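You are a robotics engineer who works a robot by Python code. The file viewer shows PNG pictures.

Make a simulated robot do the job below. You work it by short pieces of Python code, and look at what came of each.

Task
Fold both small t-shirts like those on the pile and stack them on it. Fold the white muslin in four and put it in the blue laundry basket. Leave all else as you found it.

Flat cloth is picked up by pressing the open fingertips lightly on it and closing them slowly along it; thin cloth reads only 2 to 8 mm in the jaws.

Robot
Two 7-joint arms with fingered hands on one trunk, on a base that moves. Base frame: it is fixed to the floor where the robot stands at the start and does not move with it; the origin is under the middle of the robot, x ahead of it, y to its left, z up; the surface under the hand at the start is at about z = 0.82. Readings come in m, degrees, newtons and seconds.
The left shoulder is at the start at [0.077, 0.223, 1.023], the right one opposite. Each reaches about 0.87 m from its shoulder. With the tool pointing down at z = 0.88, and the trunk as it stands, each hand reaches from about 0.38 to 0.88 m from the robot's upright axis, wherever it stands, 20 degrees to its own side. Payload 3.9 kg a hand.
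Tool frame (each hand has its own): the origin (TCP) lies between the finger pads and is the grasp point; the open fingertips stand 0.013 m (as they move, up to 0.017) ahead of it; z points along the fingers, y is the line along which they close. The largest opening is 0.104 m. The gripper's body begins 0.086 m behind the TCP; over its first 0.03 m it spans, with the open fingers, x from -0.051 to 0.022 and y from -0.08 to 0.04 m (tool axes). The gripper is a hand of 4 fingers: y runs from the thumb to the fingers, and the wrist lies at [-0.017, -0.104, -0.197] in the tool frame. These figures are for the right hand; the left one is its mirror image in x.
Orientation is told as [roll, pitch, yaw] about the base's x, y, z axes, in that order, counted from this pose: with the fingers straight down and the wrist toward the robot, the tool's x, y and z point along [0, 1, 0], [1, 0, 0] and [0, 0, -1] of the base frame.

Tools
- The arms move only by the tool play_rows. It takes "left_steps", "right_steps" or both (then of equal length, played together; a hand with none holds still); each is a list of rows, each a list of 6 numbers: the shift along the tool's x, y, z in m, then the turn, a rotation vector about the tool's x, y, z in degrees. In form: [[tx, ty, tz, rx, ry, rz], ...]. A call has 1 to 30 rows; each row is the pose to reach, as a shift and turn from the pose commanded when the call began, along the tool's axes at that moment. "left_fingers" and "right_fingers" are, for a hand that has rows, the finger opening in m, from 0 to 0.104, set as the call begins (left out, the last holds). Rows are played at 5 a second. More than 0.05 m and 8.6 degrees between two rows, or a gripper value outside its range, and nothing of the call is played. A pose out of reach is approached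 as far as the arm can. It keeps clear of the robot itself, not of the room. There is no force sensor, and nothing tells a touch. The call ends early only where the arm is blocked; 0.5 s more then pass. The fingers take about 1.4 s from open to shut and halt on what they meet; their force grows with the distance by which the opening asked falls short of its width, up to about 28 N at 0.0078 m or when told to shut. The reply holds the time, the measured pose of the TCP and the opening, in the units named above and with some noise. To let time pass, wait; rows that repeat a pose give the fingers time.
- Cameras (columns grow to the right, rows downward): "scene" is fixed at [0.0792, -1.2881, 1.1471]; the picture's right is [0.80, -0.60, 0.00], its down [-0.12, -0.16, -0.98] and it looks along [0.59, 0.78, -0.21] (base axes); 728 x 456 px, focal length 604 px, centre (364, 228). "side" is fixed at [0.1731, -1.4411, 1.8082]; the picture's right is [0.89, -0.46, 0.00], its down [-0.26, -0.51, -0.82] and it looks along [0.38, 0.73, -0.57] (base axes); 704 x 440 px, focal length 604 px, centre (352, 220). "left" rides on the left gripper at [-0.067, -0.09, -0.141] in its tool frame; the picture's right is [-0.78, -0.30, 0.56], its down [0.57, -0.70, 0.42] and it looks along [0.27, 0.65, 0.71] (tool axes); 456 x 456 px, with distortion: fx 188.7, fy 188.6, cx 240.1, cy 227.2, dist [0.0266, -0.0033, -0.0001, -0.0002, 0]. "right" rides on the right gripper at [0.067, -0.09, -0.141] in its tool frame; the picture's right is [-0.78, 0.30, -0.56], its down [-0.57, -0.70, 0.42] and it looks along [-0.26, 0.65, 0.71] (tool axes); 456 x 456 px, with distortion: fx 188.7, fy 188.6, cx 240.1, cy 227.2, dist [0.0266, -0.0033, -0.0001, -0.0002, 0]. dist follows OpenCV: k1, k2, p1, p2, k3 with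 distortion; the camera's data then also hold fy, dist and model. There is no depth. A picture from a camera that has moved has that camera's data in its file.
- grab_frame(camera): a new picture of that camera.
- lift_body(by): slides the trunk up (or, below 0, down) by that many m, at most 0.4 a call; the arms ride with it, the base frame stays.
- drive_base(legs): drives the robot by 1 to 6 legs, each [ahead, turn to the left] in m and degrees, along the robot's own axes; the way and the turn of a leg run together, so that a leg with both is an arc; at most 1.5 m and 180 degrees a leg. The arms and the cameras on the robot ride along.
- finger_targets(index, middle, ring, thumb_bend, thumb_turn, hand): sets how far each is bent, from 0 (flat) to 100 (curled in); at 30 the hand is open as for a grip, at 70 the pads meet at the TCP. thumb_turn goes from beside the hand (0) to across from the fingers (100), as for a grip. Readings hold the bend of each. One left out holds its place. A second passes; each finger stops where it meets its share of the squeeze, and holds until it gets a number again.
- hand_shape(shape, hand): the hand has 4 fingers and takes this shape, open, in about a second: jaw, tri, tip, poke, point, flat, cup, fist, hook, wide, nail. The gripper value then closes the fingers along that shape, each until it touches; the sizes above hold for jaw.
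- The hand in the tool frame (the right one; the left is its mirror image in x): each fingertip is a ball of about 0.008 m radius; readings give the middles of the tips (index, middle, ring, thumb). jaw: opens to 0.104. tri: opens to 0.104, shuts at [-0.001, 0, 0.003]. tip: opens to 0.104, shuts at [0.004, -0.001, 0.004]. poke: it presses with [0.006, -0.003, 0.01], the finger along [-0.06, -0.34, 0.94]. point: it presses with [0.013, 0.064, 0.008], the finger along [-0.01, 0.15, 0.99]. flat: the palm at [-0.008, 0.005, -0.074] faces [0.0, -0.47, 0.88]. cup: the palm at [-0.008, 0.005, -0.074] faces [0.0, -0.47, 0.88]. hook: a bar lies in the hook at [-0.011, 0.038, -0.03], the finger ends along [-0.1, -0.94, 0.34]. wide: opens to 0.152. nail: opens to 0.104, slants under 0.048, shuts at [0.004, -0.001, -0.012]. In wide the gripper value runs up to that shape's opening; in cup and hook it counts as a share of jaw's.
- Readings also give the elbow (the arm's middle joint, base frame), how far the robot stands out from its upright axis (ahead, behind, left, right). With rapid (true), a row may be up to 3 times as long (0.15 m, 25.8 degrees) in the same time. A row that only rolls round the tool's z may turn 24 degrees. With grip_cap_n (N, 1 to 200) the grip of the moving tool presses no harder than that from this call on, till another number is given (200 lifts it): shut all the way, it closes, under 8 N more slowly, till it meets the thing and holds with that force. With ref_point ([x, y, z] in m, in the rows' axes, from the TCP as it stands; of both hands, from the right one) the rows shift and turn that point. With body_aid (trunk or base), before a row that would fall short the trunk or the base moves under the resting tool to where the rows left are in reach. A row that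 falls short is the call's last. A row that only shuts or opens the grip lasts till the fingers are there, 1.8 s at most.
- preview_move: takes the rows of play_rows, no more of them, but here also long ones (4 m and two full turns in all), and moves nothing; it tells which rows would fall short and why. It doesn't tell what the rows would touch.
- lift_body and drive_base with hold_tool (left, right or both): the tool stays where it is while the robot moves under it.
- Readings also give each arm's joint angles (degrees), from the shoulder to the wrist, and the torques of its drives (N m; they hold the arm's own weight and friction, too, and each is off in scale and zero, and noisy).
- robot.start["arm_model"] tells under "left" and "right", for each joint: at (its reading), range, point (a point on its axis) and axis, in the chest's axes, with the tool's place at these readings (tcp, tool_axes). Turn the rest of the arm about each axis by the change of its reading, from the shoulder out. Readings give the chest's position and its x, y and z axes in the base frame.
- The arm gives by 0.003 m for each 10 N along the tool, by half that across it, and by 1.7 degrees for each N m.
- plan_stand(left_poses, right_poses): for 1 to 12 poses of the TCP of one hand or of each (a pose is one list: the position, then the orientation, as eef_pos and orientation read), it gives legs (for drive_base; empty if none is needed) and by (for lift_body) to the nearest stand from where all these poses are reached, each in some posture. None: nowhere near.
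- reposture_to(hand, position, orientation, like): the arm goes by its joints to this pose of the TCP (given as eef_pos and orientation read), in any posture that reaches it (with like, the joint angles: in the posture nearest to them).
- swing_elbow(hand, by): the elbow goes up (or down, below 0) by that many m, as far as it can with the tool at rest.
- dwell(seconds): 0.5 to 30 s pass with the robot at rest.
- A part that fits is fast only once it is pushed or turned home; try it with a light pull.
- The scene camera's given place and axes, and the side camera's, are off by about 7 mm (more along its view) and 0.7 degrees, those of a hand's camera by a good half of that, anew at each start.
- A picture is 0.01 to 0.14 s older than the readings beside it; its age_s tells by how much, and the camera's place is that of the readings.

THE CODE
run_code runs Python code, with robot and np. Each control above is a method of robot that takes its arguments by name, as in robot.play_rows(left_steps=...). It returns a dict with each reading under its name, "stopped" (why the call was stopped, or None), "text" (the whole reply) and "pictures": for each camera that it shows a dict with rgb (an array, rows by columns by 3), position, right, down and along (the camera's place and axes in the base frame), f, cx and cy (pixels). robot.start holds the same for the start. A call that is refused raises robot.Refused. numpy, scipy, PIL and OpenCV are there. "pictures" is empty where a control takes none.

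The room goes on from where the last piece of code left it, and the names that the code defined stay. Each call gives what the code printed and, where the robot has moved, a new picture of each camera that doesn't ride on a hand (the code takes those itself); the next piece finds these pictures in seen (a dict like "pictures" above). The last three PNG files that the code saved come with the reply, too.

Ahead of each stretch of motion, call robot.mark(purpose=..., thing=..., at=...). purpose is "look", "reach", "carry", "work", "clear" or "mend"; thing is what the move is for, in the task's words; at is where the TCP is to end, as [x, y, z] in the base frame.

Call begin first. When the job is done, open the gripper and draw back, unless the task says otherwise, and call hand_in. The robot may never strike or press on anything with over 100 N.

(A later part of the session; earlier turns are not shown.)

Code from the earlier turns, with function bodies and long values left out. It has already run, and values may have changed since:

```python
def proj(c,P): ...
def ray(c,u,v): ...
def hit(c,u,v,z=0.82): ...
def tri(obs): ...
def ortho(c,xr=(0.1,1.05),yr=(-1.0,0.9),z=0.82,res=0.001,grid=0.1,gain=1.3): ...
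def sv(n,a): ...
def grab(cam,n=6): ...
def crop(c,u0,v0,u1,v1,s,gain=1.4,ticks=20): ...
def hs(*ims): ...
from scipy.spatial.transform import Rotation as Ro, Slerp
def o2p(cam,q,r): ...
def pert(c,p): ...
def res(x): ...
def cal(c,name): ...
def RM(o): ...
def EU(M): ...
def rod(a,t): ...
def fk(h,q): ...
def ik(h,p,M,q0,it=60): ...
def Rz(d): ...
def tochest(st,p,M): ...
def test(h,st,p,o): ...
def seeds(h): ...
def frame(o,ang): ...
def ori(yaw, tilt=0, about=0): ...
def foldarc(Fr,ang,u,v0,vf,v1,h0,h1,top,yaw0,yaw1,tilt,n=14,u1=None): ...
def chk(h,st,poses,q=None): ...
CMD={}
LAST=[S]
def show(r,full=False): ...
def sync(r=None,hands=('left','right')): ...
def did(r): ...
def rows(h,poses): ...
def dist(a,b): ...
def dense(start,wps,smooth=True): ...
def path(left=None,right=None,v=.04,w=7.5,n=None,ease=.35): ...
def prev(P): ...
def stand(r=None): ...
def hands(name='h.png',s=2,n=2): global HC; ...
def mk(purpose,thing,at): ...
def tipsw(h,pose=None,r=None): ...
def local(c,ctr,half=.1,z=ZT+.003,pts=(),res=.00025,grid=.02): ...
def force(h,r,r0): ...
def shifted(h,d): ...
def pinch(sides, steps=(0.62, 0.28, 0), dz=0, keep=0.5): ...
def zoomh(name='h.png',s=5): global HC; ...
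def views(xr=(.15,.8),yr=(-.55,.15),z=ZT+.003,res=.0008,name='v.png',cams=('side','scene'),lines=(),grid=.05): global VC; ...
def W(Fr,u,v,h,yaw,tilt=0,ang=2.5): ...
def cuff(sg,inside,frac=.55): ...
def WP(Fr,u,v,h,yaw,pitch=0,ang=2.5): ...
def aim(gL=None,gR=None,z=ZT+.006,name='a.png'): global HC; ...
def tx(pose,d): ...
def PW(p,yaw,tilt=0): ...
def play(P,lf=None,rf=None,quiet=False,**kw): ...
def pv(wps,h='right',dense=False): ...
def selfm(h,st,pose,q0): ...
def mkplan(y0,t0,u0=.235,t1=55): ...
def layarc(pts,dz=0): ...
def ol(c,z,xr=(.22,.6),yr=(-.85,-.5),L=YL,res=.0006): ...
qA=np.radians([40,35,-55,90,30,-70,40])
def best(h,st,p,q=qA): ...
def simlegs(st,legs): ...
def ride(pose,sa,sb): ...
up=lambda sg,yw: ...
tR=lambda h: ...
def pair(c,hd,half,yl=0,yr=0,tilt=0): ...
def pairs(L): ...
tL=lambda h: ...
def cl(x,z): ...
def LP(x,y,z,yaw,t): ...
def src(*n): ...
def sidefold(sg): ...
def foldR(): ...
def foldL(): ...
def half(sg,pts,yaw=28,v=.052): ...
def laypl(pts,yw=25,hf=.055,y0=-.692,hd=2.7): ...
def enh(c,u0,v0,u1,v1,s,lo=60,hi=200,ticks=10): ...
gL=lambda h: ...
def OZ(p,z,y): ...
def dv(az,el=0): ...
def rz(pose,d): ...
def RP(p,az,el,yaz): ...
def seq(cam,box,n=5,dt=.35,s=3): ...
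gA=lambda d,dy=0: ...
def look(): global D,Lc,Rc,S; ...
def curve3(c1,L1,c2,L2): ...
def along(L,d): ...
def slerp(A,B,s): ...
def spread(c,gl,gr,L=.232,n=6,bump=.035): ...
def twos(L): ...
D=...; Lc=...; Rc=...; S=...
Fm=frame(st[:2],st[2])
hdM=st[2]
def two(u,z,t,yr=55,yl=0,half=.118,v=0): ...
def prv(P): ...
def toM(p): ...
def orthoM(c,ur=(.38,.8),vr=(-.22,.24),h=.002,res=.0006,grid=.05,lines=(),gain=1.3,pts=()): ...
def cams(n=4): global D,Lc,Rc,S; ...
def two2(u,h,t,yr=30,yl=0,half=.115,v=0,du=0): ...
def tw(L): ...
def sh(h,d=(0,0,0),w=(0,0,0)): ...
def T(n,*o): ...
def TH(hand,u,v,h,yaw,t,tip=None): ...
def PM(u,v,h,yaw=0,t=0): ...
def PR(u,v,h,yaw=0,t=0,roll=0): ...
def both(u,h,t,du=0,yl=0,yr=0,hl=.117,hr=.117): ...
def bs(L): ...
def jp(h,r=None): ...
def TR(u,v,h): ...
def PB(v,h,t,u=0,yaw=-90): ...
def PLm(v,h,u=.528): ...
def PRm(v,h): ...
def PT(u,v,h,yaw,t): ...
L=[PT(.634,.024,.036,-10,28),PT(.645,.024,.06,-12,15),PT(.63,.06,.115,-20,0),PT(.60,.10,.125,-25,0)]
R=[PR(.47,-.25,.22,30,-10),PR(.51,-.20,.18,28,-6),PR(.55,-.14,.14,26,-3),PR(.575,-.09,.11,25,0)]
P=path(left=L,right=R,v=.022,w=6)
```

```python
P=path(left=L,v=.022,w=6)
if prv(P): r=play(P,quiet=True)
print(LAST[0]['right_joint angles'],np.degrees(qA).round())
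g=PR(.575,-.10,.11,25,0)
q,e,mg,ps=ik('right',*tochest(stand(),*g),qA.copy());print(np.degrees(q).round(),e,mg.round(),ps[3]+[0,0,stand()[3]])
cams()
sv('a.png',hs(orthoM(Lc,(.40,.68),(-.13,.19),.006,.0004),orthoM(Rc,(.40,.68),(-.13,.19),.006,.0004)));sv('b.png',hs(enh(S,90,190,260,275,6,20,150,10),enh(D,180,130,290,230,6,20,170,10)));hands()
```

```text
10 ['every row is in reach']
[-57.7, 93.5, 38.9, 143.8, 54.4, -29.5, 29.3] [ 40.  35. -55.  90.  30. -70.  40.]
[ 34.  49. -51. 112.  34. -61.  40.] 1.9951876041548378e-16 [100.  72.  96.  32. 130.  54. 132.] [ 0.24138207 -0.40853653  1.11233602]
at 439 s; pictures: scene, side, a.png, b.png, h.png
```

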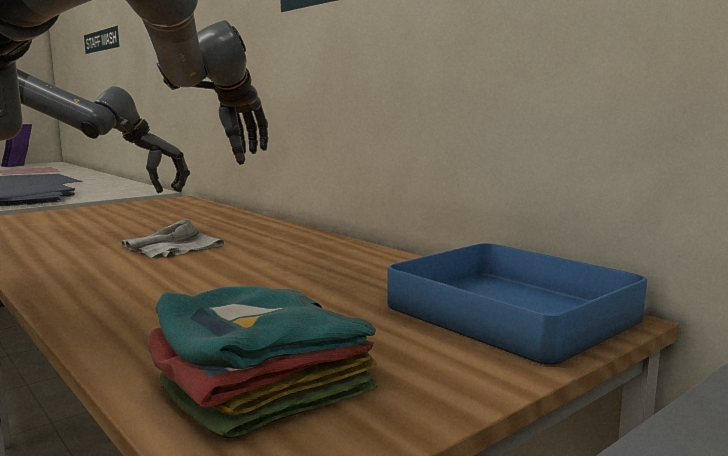

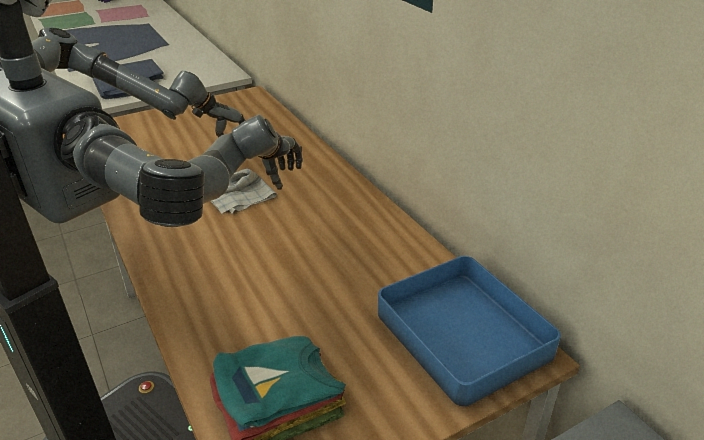

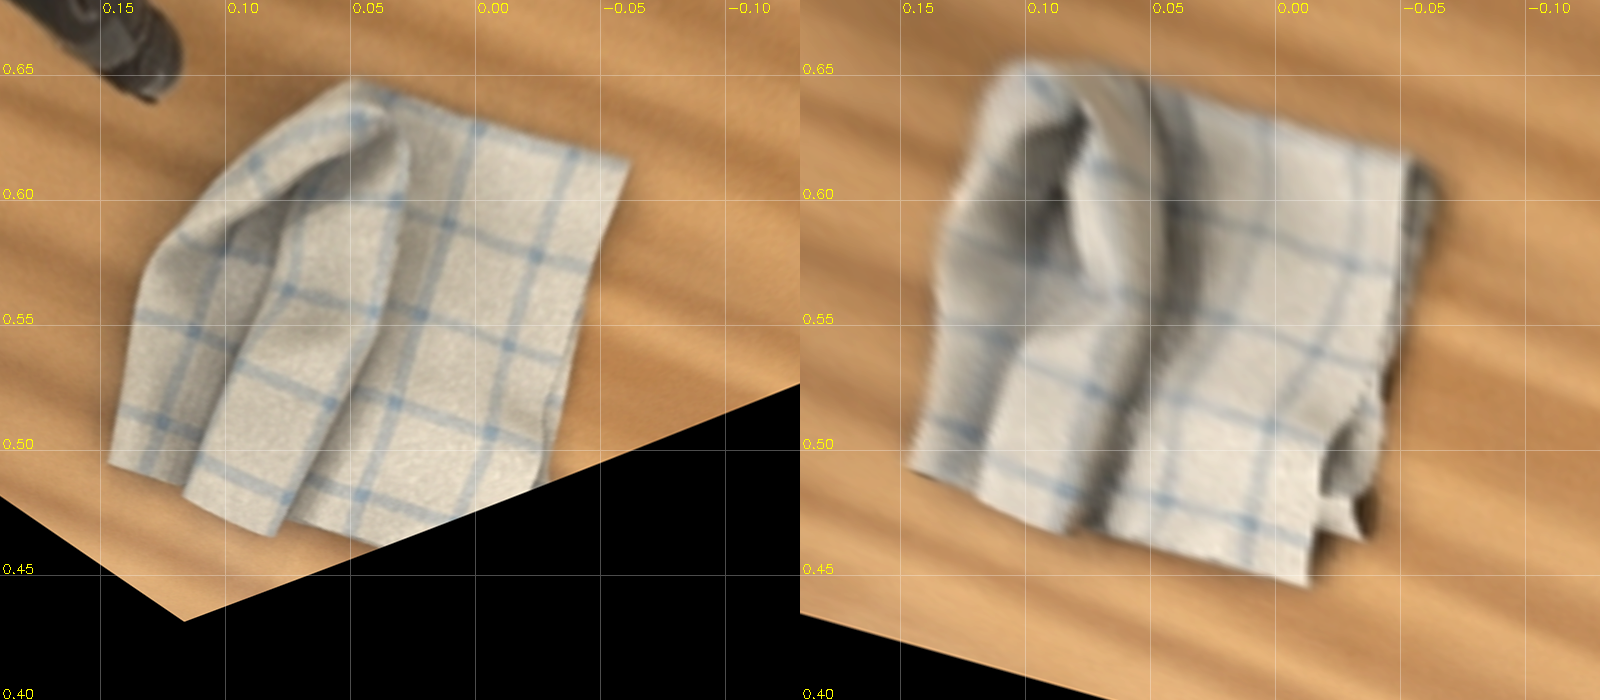

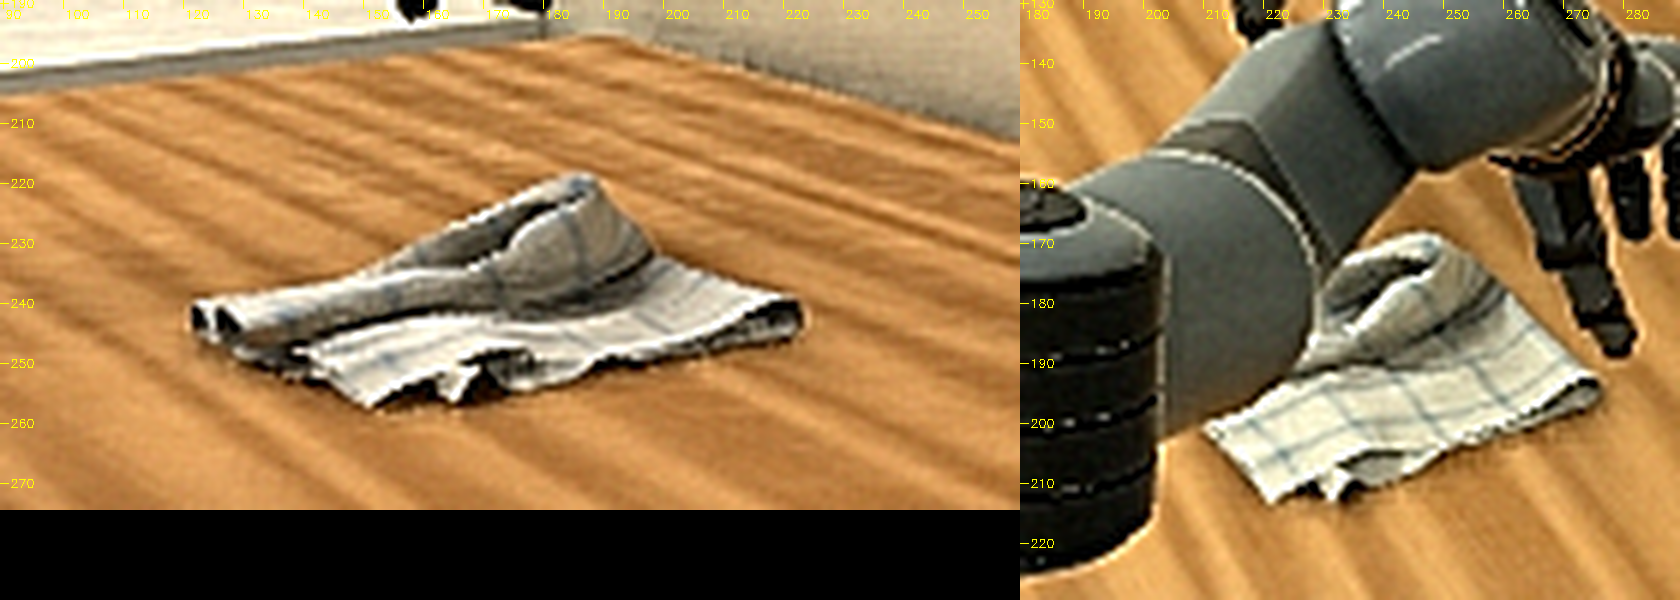

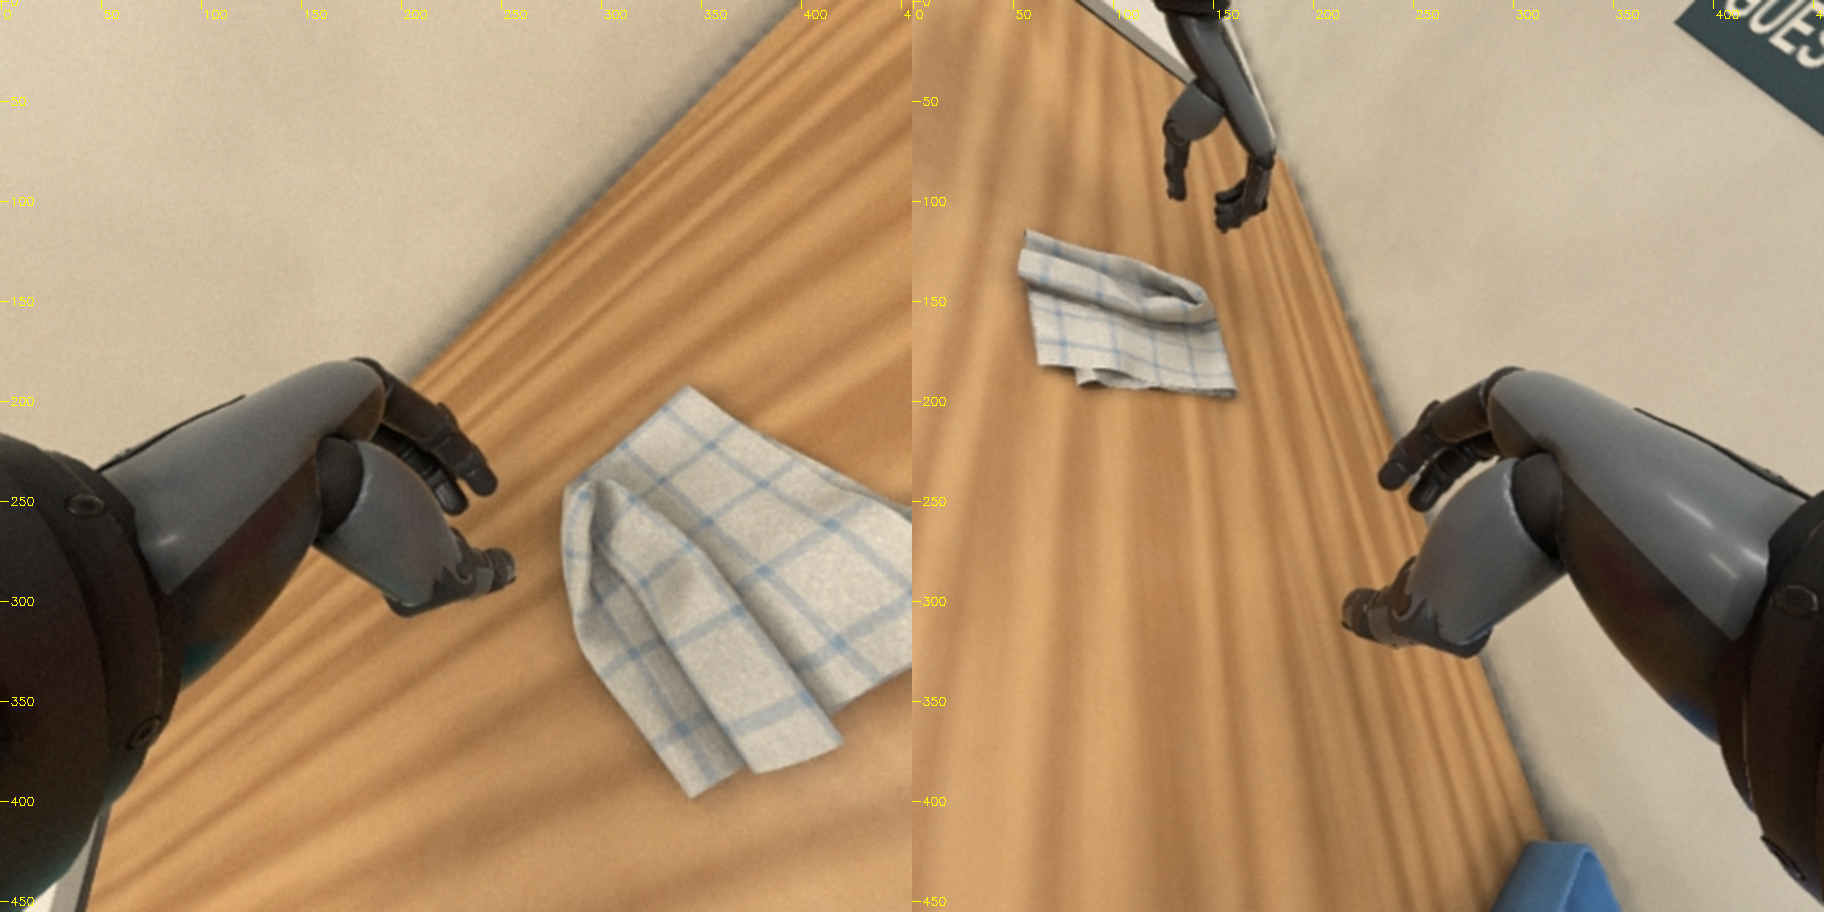

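```python
cams(8)
sv('a.png',hs(enh(Lc,270,180,456,410,4.5,40,200,10),enh(Rc,40,100,175,210,7,40,200,10)))
def both2(n,a,b):
    return T(n,(Lc,*a),(Rc,*b))
def from_ortho(n,pl,pr,h=.006):
    a=proj(Lc,Fm(*pl,h));b=proj(Rc,Fm(*pr,h));return both2(n,a,b)
for n,pl,pr in (('s1',(.481,.076),(.483,.083)),('s2',(.519,.058),(.523,.072)),('s3',(.555,.039),(.561,.058)),('t1',(.519,.032),(.52,.041)),('t2',(.555,.021),(.556,.025)),('t3',(.578,-.025),(.578,-.024)),('t4',(.629,-.002),(.631,.003)),('t5',(.506,-.006),(.509,0)),('pk',(.632,.046),(.645,.095)),('fin',(.599,.031),(.61,.06))): from_ortho(n,pl,pr)
```

```text
s1 [0.481 0.076 0.012] [0.8 0.8]
s2 [0.516 0.059 0.019] [1.2 1.2]
s3 [0.55  0.042 0.023] [1. 1.]
t1 [0.517 0.034 0.014] [1.4 1.4]
t2 [0.554 0.022 0.01 ] [0.3 0.3]
t3 [ 0.578 -0.025  0.007] [0.2 0.2]
t4 [ 0.627 -0.001  0.011] [0.1 0.1]
t5 [ 0.506 -0.004  0.012] [0.1 0.1]
pk [0.607 0.052 0.048] [1.8 1.8]
fin [0.588 0.036 0.032] [0.2 0.2]
at 439 s; pictures: a.png
```

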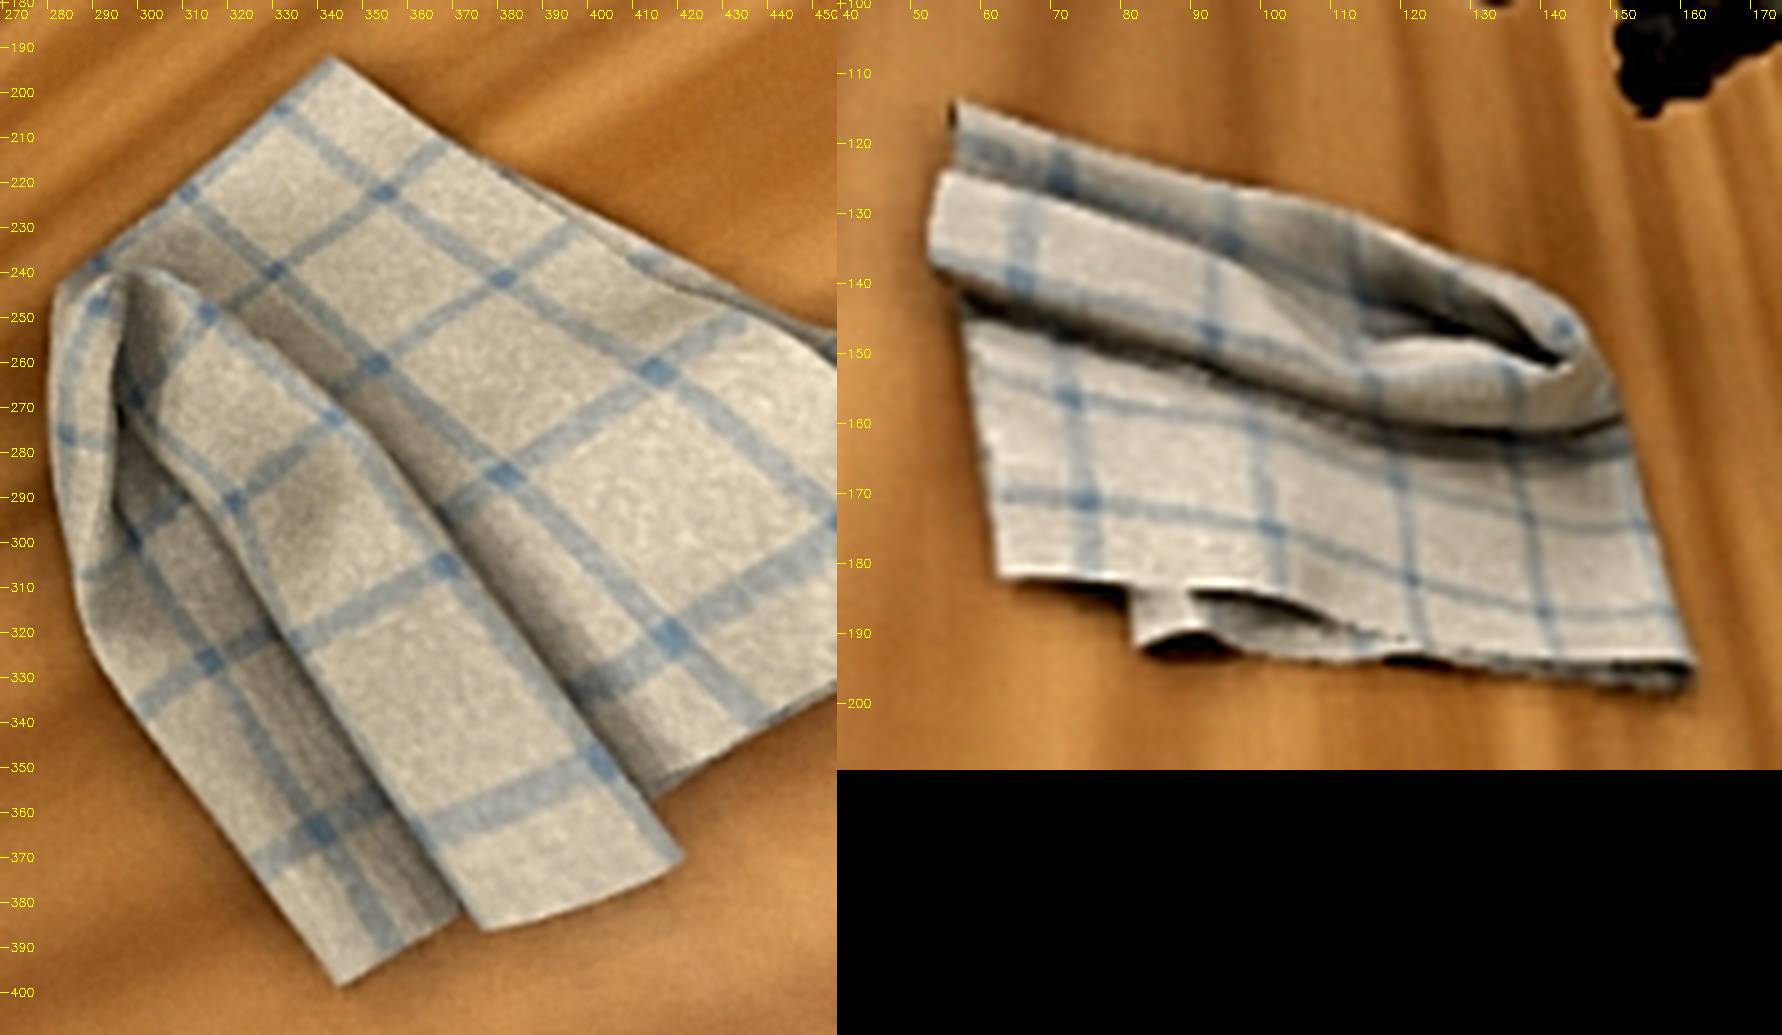

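```python
cams(4)
sv('a.png',hs(orthoM(Lc,(.40,.74),(-.12,.22),.01,.0005),orthoM(D,(.40,.74),(-.12,.22),.01,.0005)))
sv('b.png',hs(crop(Lc,0,0,456,456,2,1.25,50),crop(Rc,0,0,456,456,2,1.25,50)))
print(proj(S,Fm(.55,.05,.01)),proj(D,Fm(.55,.05,.01)))
sv('c.png',hs(crop(S,0,0,728,456,1.25,1.1,50),crop(D,0,0,704,440,1.25,1.1,50)))
```

```text
[167.83030204 241.92946359] [234.6189805  190.23324523]
at 439 s; pictures: a.png, b.png, c.png
```

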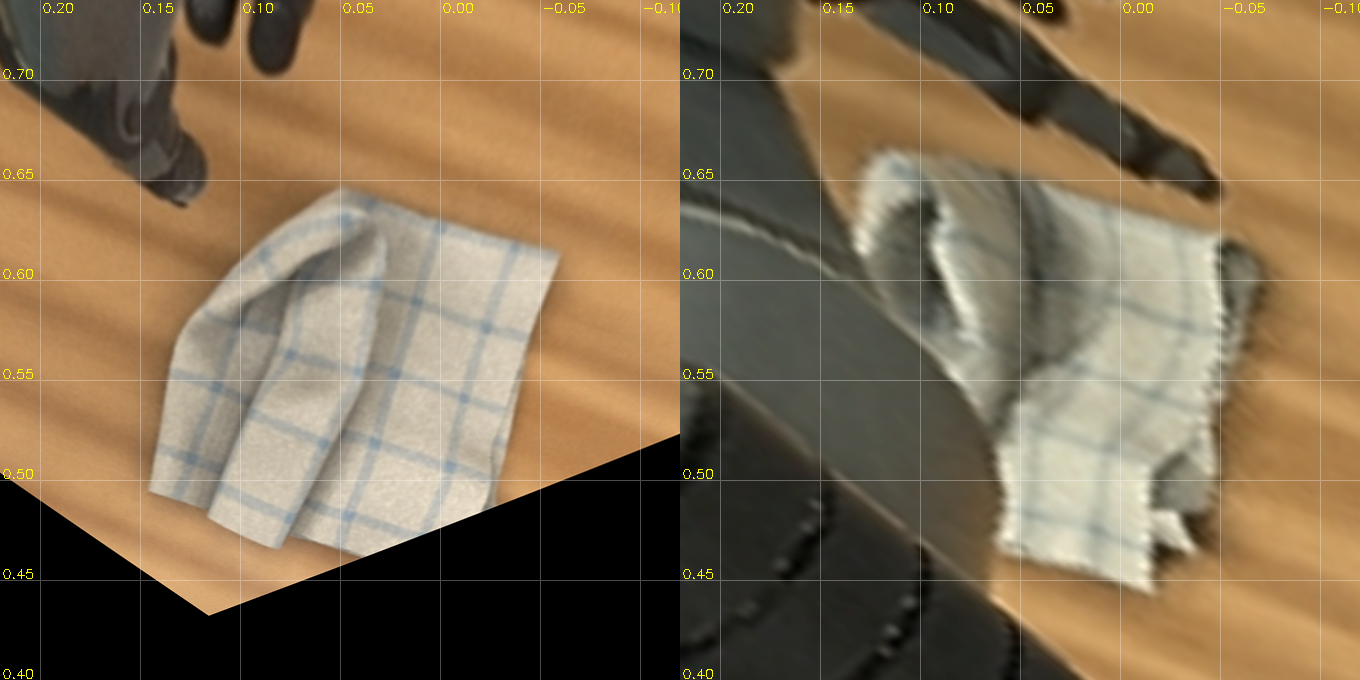

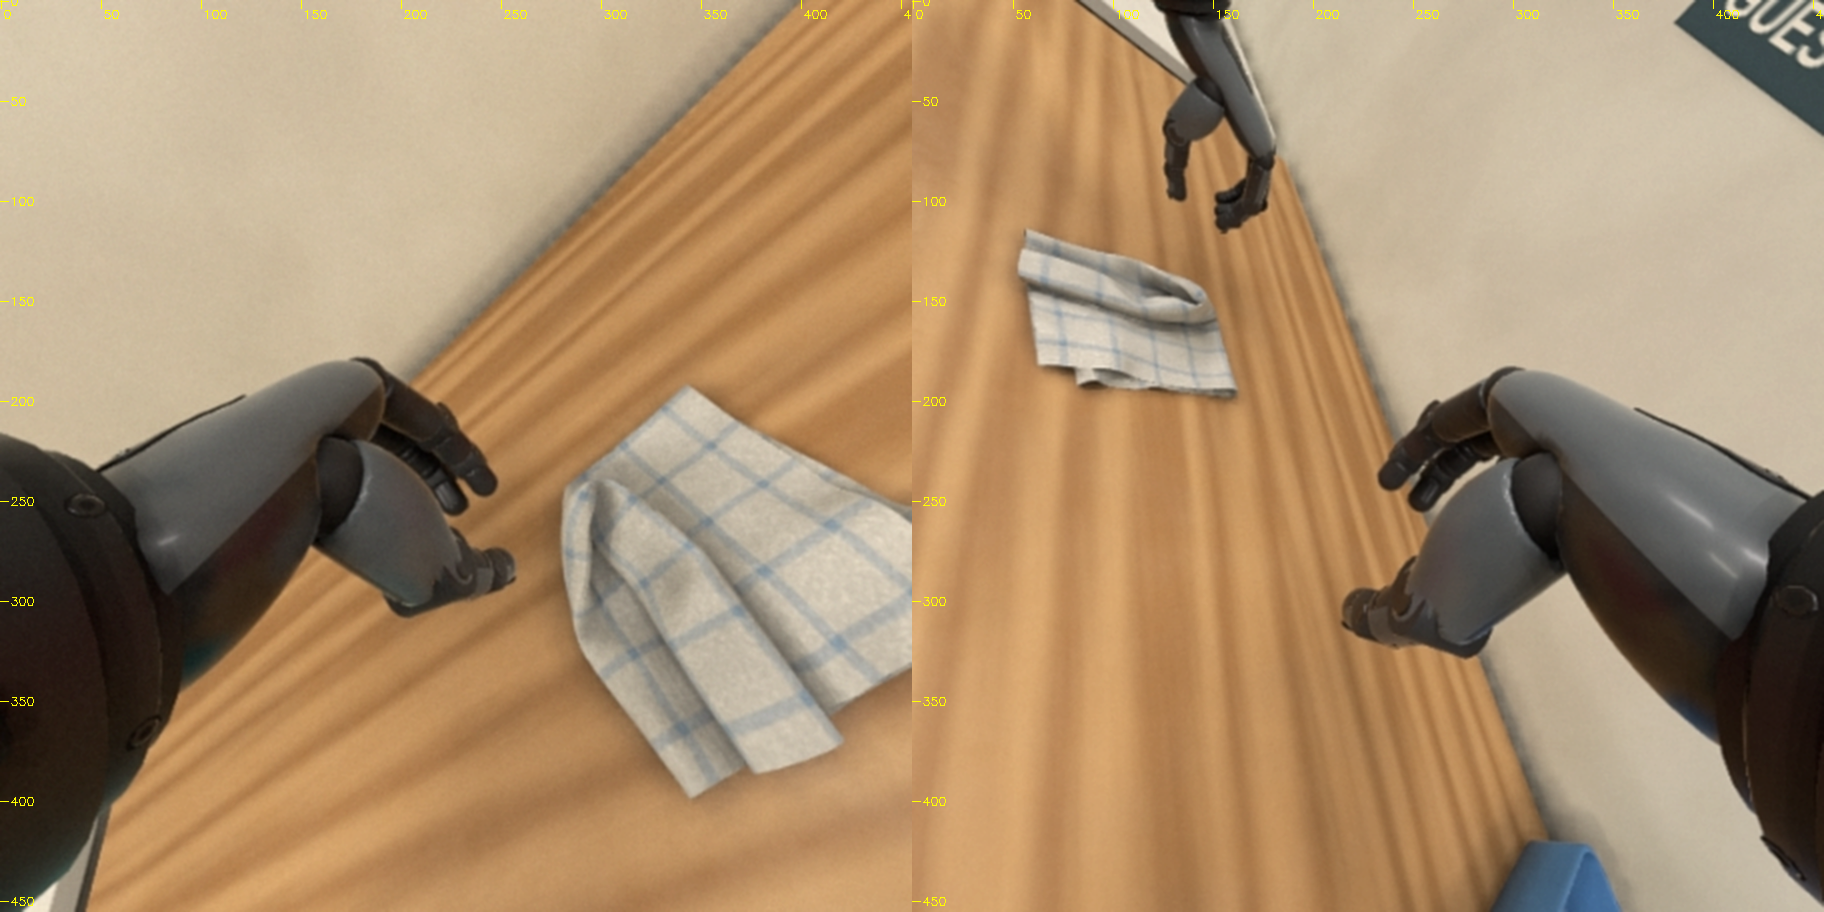

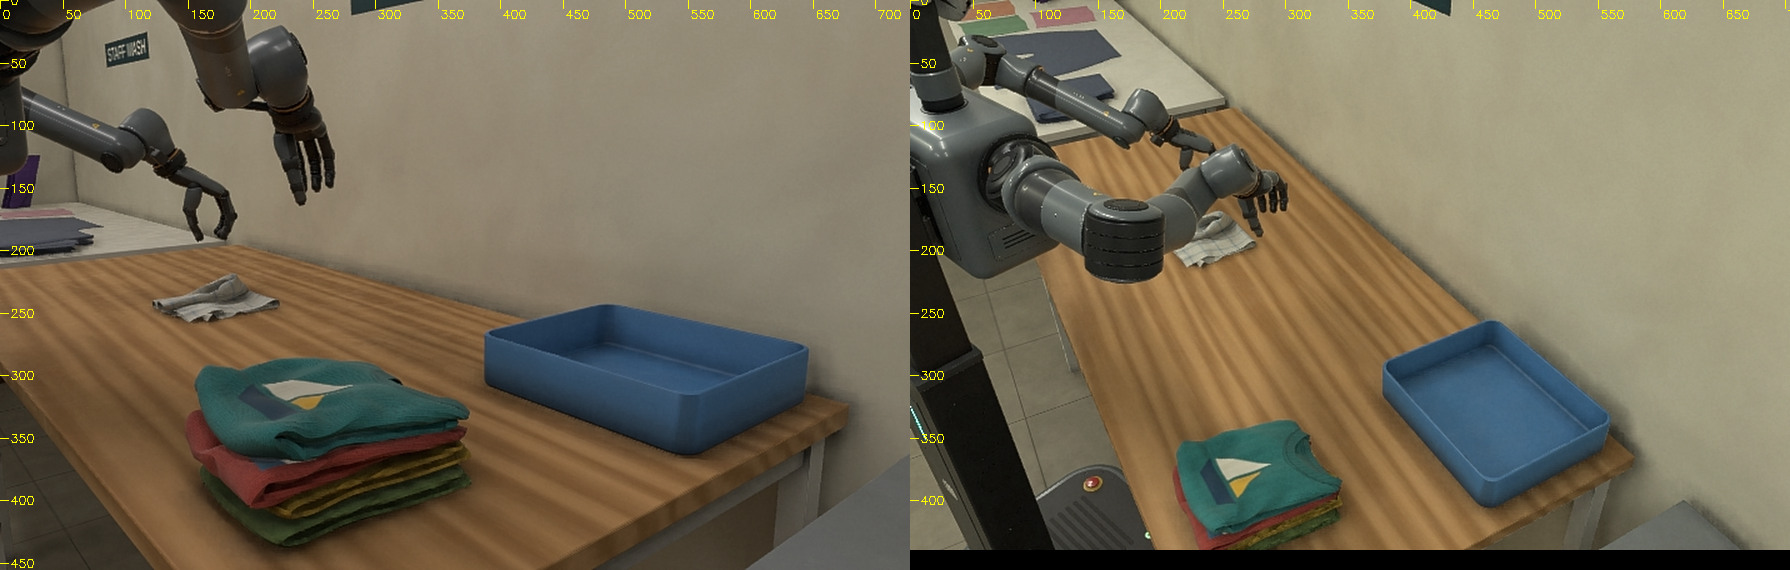

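```python
def ORI(M):
    # inverse of RM
    M0=RM([0,0,0]);return list(np.degrees(Ro.from_matrix(M@M0.T).as_euler('xyz')))
g=PR(.585,-.135,.11,22,0)
print(ORI(g[1]),np.abs(RM(ORI(g[1]))-g[1]).max())
print(LAST[0]['left_fingertips'],toM(CMD['left'][0]),toM(CMD['right'][0]))
P=path(left=[PT(.555,.03,.085,-40,0),PT(.537,.008,.045,-45,0),PT(.538,.012,.026,-45,0)],v=.03)
prv(P)
P2=path(left=[PT(.555,.03,.085,-40,0),PT(.537,.008,.045,-45,0),PT(.538,.012,.02,-45,0),PT(.57,.14,.02,-45,0)],v=.03)
prv(P2)
```

```text
[np.float64(0.0), np.float64(0.0), np.float64(44.03761797659033)] 0.0
[[-0.0095, 0.0209, 0.0041], [0.0114, 0.0222, 0.0045], [0.031, 0.022, 0.0009], [-0.0005, -0.0231, 0.0033]] [0.6   0.1   0.125] [ 0.45 -0.28  0.24]
6 ['every row is in reach']
10 ['every row is in reach']
at 439 s; pictures: scene, side
```

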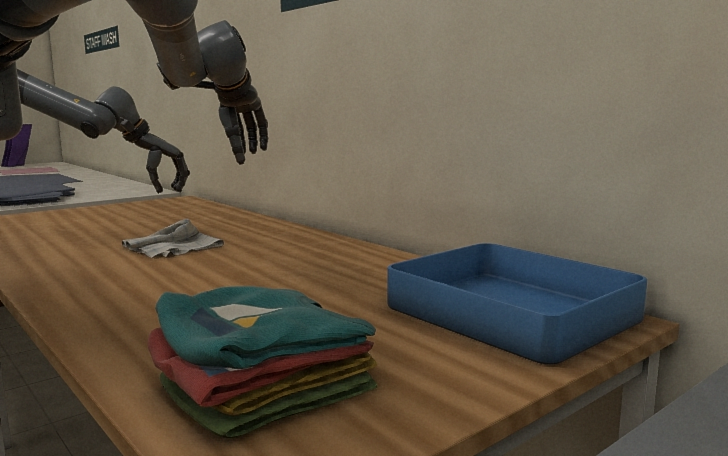

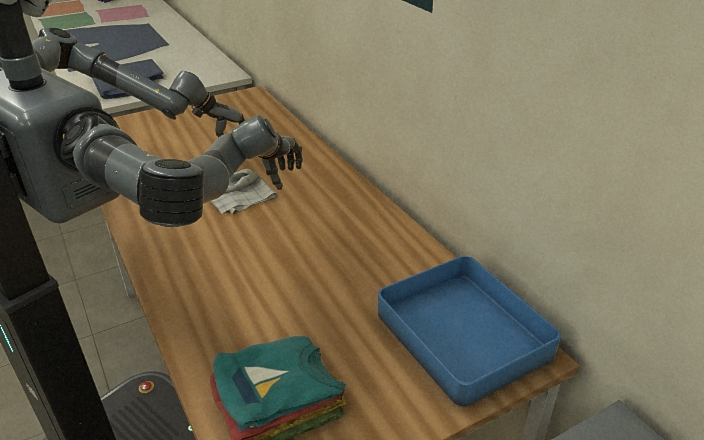

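```python
mk('reach','white muslin',g[0])
r=robot.reposture_to(hand='right',position=[float(a) for a in g[0]],orientation=[float(a) for a in ORI(g[1])],like=[34,49,-51,112,34,-61,40])
LAST[0]=r;sync(r,['right']);print(r['stopped'],r['right_joint angles'],r['right_elbow'] if 'right_elbow' in r else '',toM(CMD['right'][0]),stand())
P=path(left=[PT(.555,.03,.09,-40,0),PT(.537,.008,.05,-45,0),PT(.538,.012,.026,-45,0)],v=.025)
if prv(P):
    mk('mend','white muslin',P['left'][-1][0])
    r=play(P,lf=.08)
    print([toM(t) for t in tipsw('left')])
    cams(3)
    sv('b.png',hs(crop(Lc,100,100,456,456,2.5,1.25,50),crop(Rc,0,50,356,406,2.5,1.25,50)))
```

```text
None [31.9, 51.4, -48.0, 111.2, 35.5, -60.3, 38.7] [0.449, -0.4598, 1.1161] [ 0.585 -0.135  0.11 ] (0.0779, -0.1573, np.float64(22.037617976590333), 1.2639)
7 ['every row is in reach']
t=444.2 stopped: None chest [ 0.078 -0.157  1.263] base [0.0763, -0.1579, 22.1]
left p=[0.5705, 0.0551, 0.8463] o=[0.2, 0.1, -23.2] w=0.0822 elbow=[0.23 0.31 1.19] err(mm)=[-1.7 -0.8  0.3]
right p=[0.671, -0.0627, 0.9296] o=[0.1, 0.0, 43.9] w=0.0502 elbow=[ 0.45 -0.46  1.12] err(mm)=[0.2 0.2 0. ]
[array([ 0.563, -0.03 ,  0.021]), array([ 0.578, -0.014,  0.022]), array([0.594, 0.002, 0.025]), array([0.501, 0.047, 0.023])]
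at 444 s; pictures: scene, side, b.png
```

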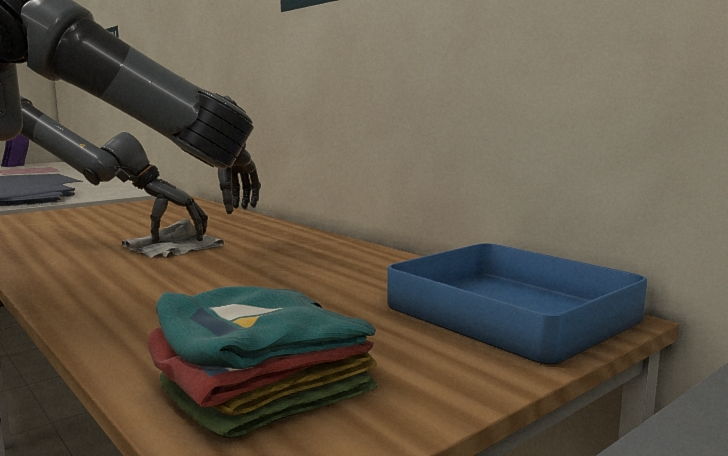

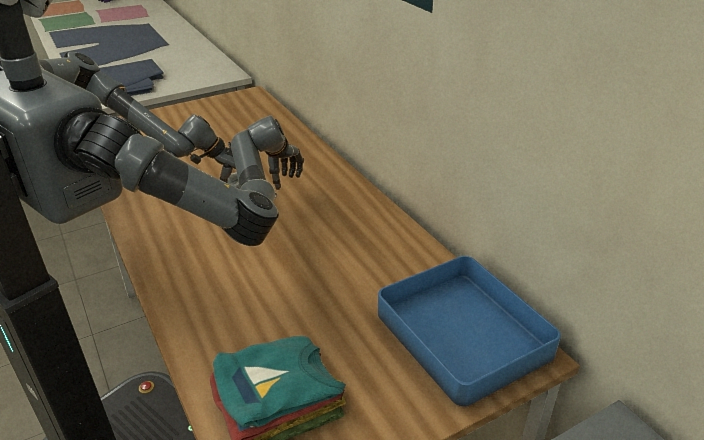

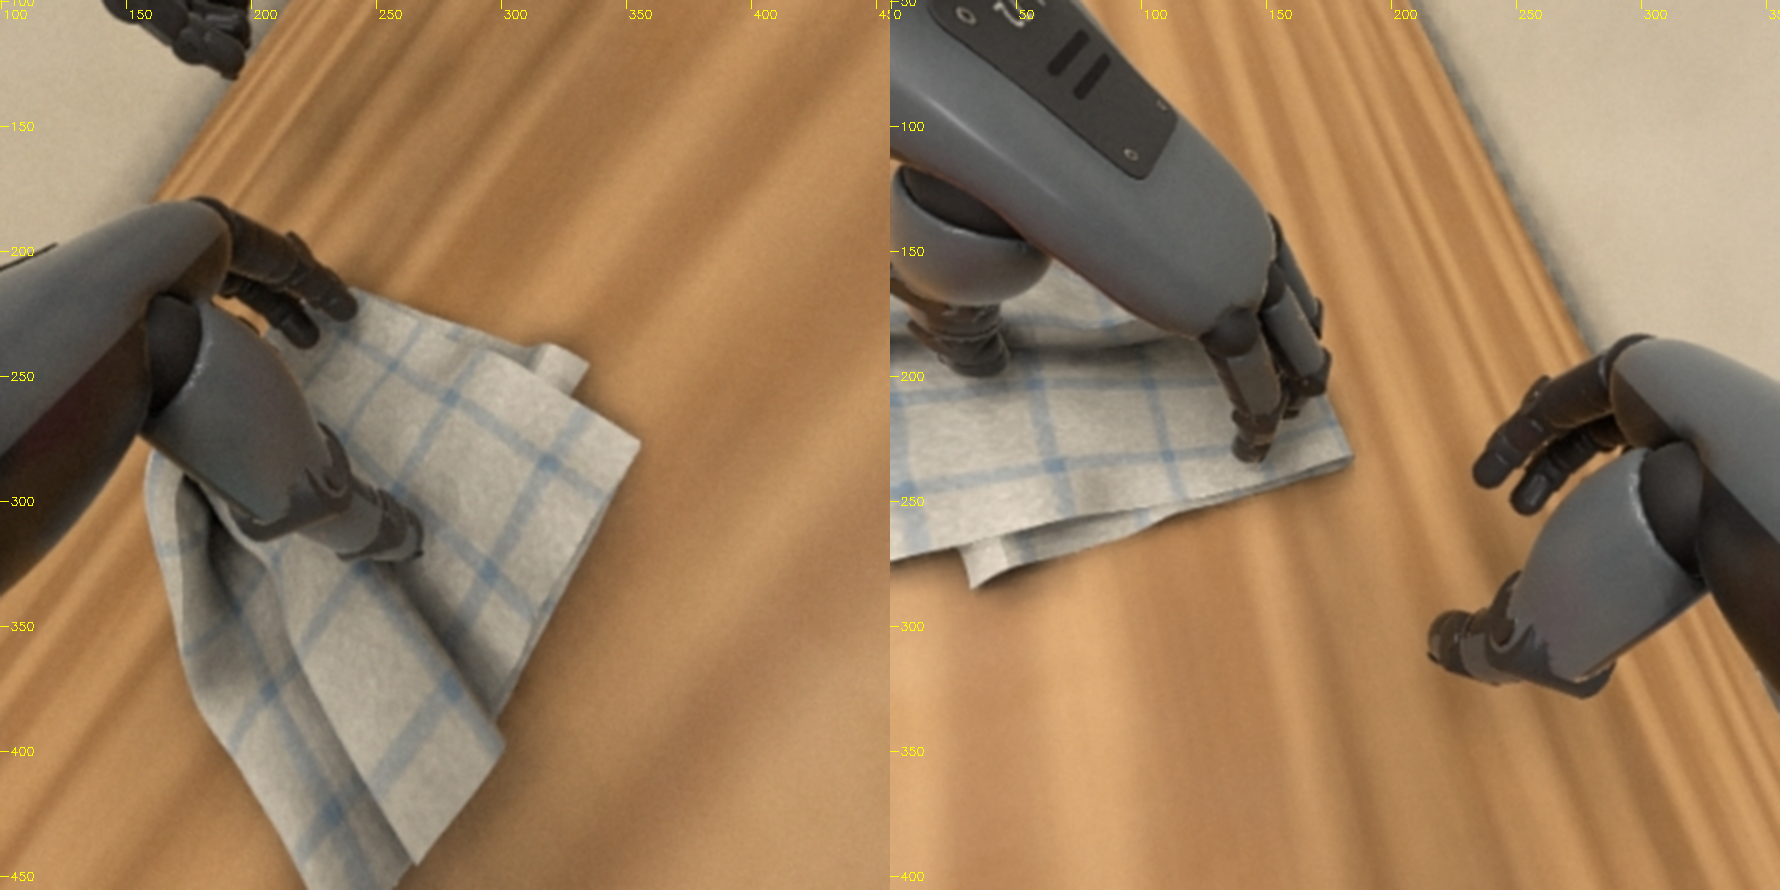

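```python
sv('b.png',hs(enh(Lc,200,200,380,420,4,40,210,20),enh(Rc,0,150,200,300,5,40,210,20)))
T('x2',(Lc,280,259),(Rc,66,236));T('x1',(Lc,318,285),(Rc,10,240));T('x3',(Lc,246,235),(Rc,113,232))
T('y2',(Lc,257,297),(Rc,59,203))
T('flap',(Lc,335,244),(Rc,33,285))
T('idx',(Lc,237,221),(Rc,144,228))
for t in tipsw('left'): print(proj(Lc,t),proj(Rc,t))
```

```text
x2 [ 0.509 -0.006  0.009] [0.6 0.6]
x1 [0.474 0.009 0.007] [2.9 2.9]
x3 [ 0.545 -0.022  0.019] [2.9 2.9]
y2 [0.522 0.033 0.004] [0.5 0.5]
flap [ 0.47  -0.032 -0.006] [0.7 0.7]
idx [ 0.571 -0.036  0.017] [1.9 1.9]
[237.17428013 224.95211135] [134.43013091 227.34839472]
[221.47200393 235.95546067] [138.81267395 211.22741482]
[205.31530906 246.50718577] [142.93274739 195.44833732]
[261.41742233 320.07713811] [ 17.70928475 189.3007762 ]
at 444 s; pictures: b.png
```

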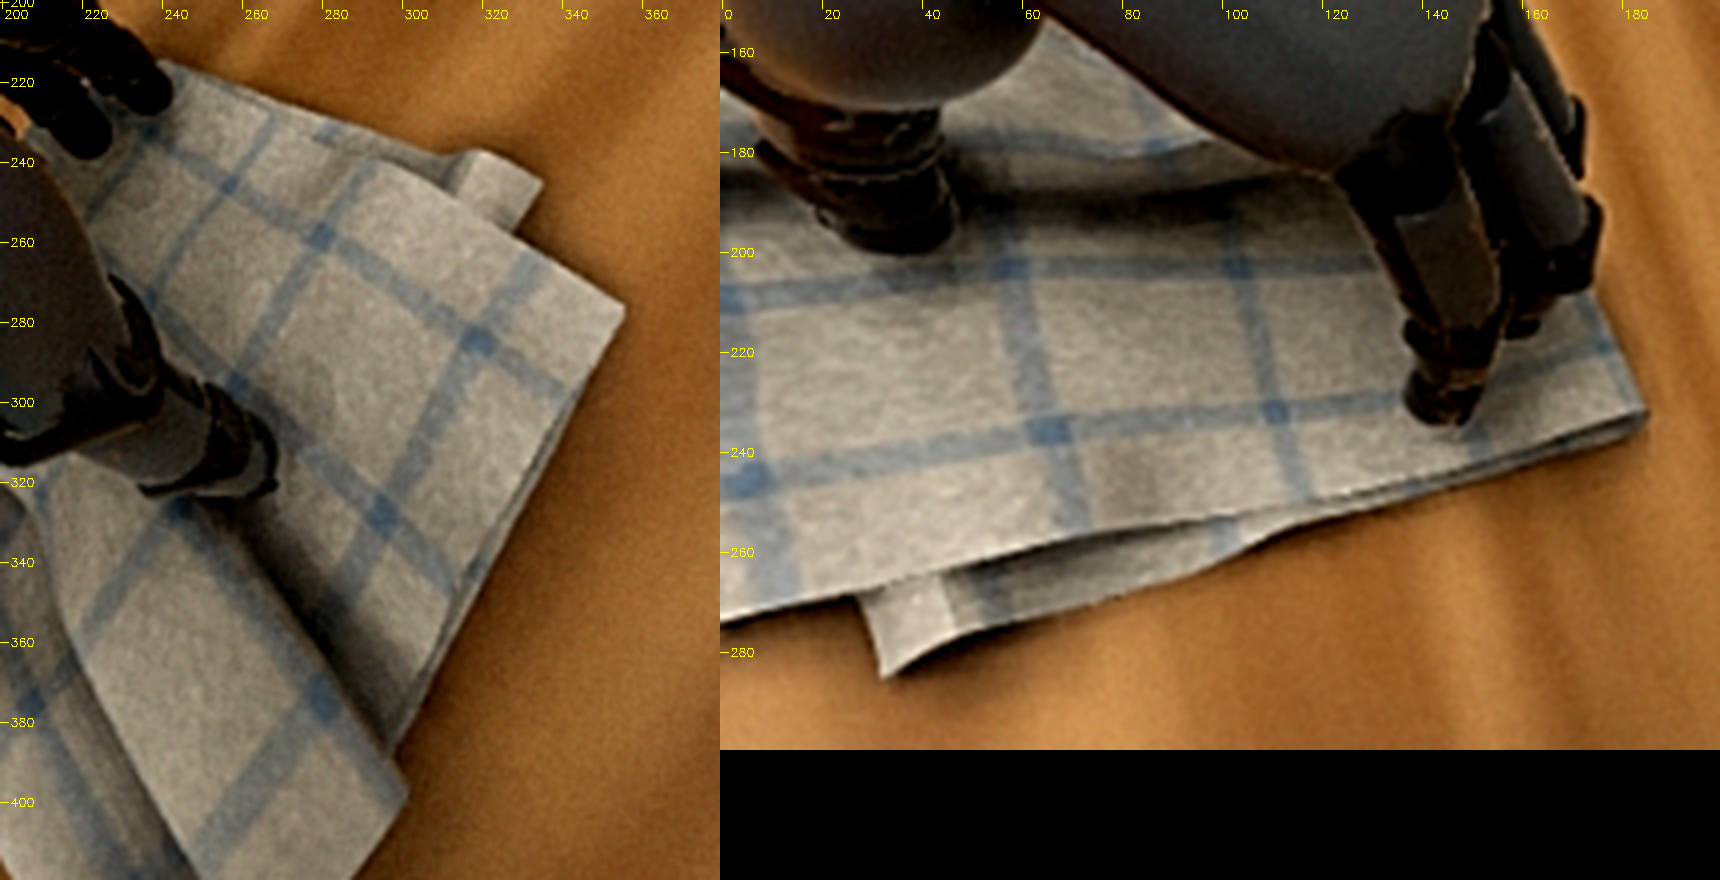

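```python
P=path(left=[PT(.539,.016,.0235,-45,-3),PT(.546,.04,.0235,-45,-3),PT(.554,.07,.0235,-45,-3)],v=.012)
if prv(P):
    mk('mend','white muslin',P['left'][-1][0])
    r=play(P)
    print([toM(t) for t in tipsw('left')])
    cams(3)
    sv('b.png',hs(crop(Lc,100,100,456,456,2.5,1.25,50),crop(Rc,0,50,356,406,2.5,1.25,50)))
    sv('c.png',hs(crop(S,100,180,260,280,5,1.25,20),crop(D,170,140,320,240,5,1.25,20)))
```

```text
6 ['every row is in reach']
t=445.9 stopped: None chest [ 0.078 -0.157  1.263] base [0.0763, -0.158, 22.1]
left p=[0.5642, 0.1153, 0.844] o=[-0.1, -3.0, -23.2] w=0.0744 elbow=[0.2  0.33 1.2 ] err(mm)=[-1.1 -0.4  0.5]
right p=[0.671, -0.0628, 0.9296] o=[0.1, 0.0, 43.9] w=0.0502 elbow=[ 0.45 -0.46  1.12] err(mm)=[0.2 0.1 0. ]
[array([0.576, 0.031, 0.021]), array([0.591, 0.047, 0.022]), array([0.607, 0.063, 0.025]), array([0.525, 0.098, 0.017])]
at 446 s; pictures: scene, side, b.png, c.png
```

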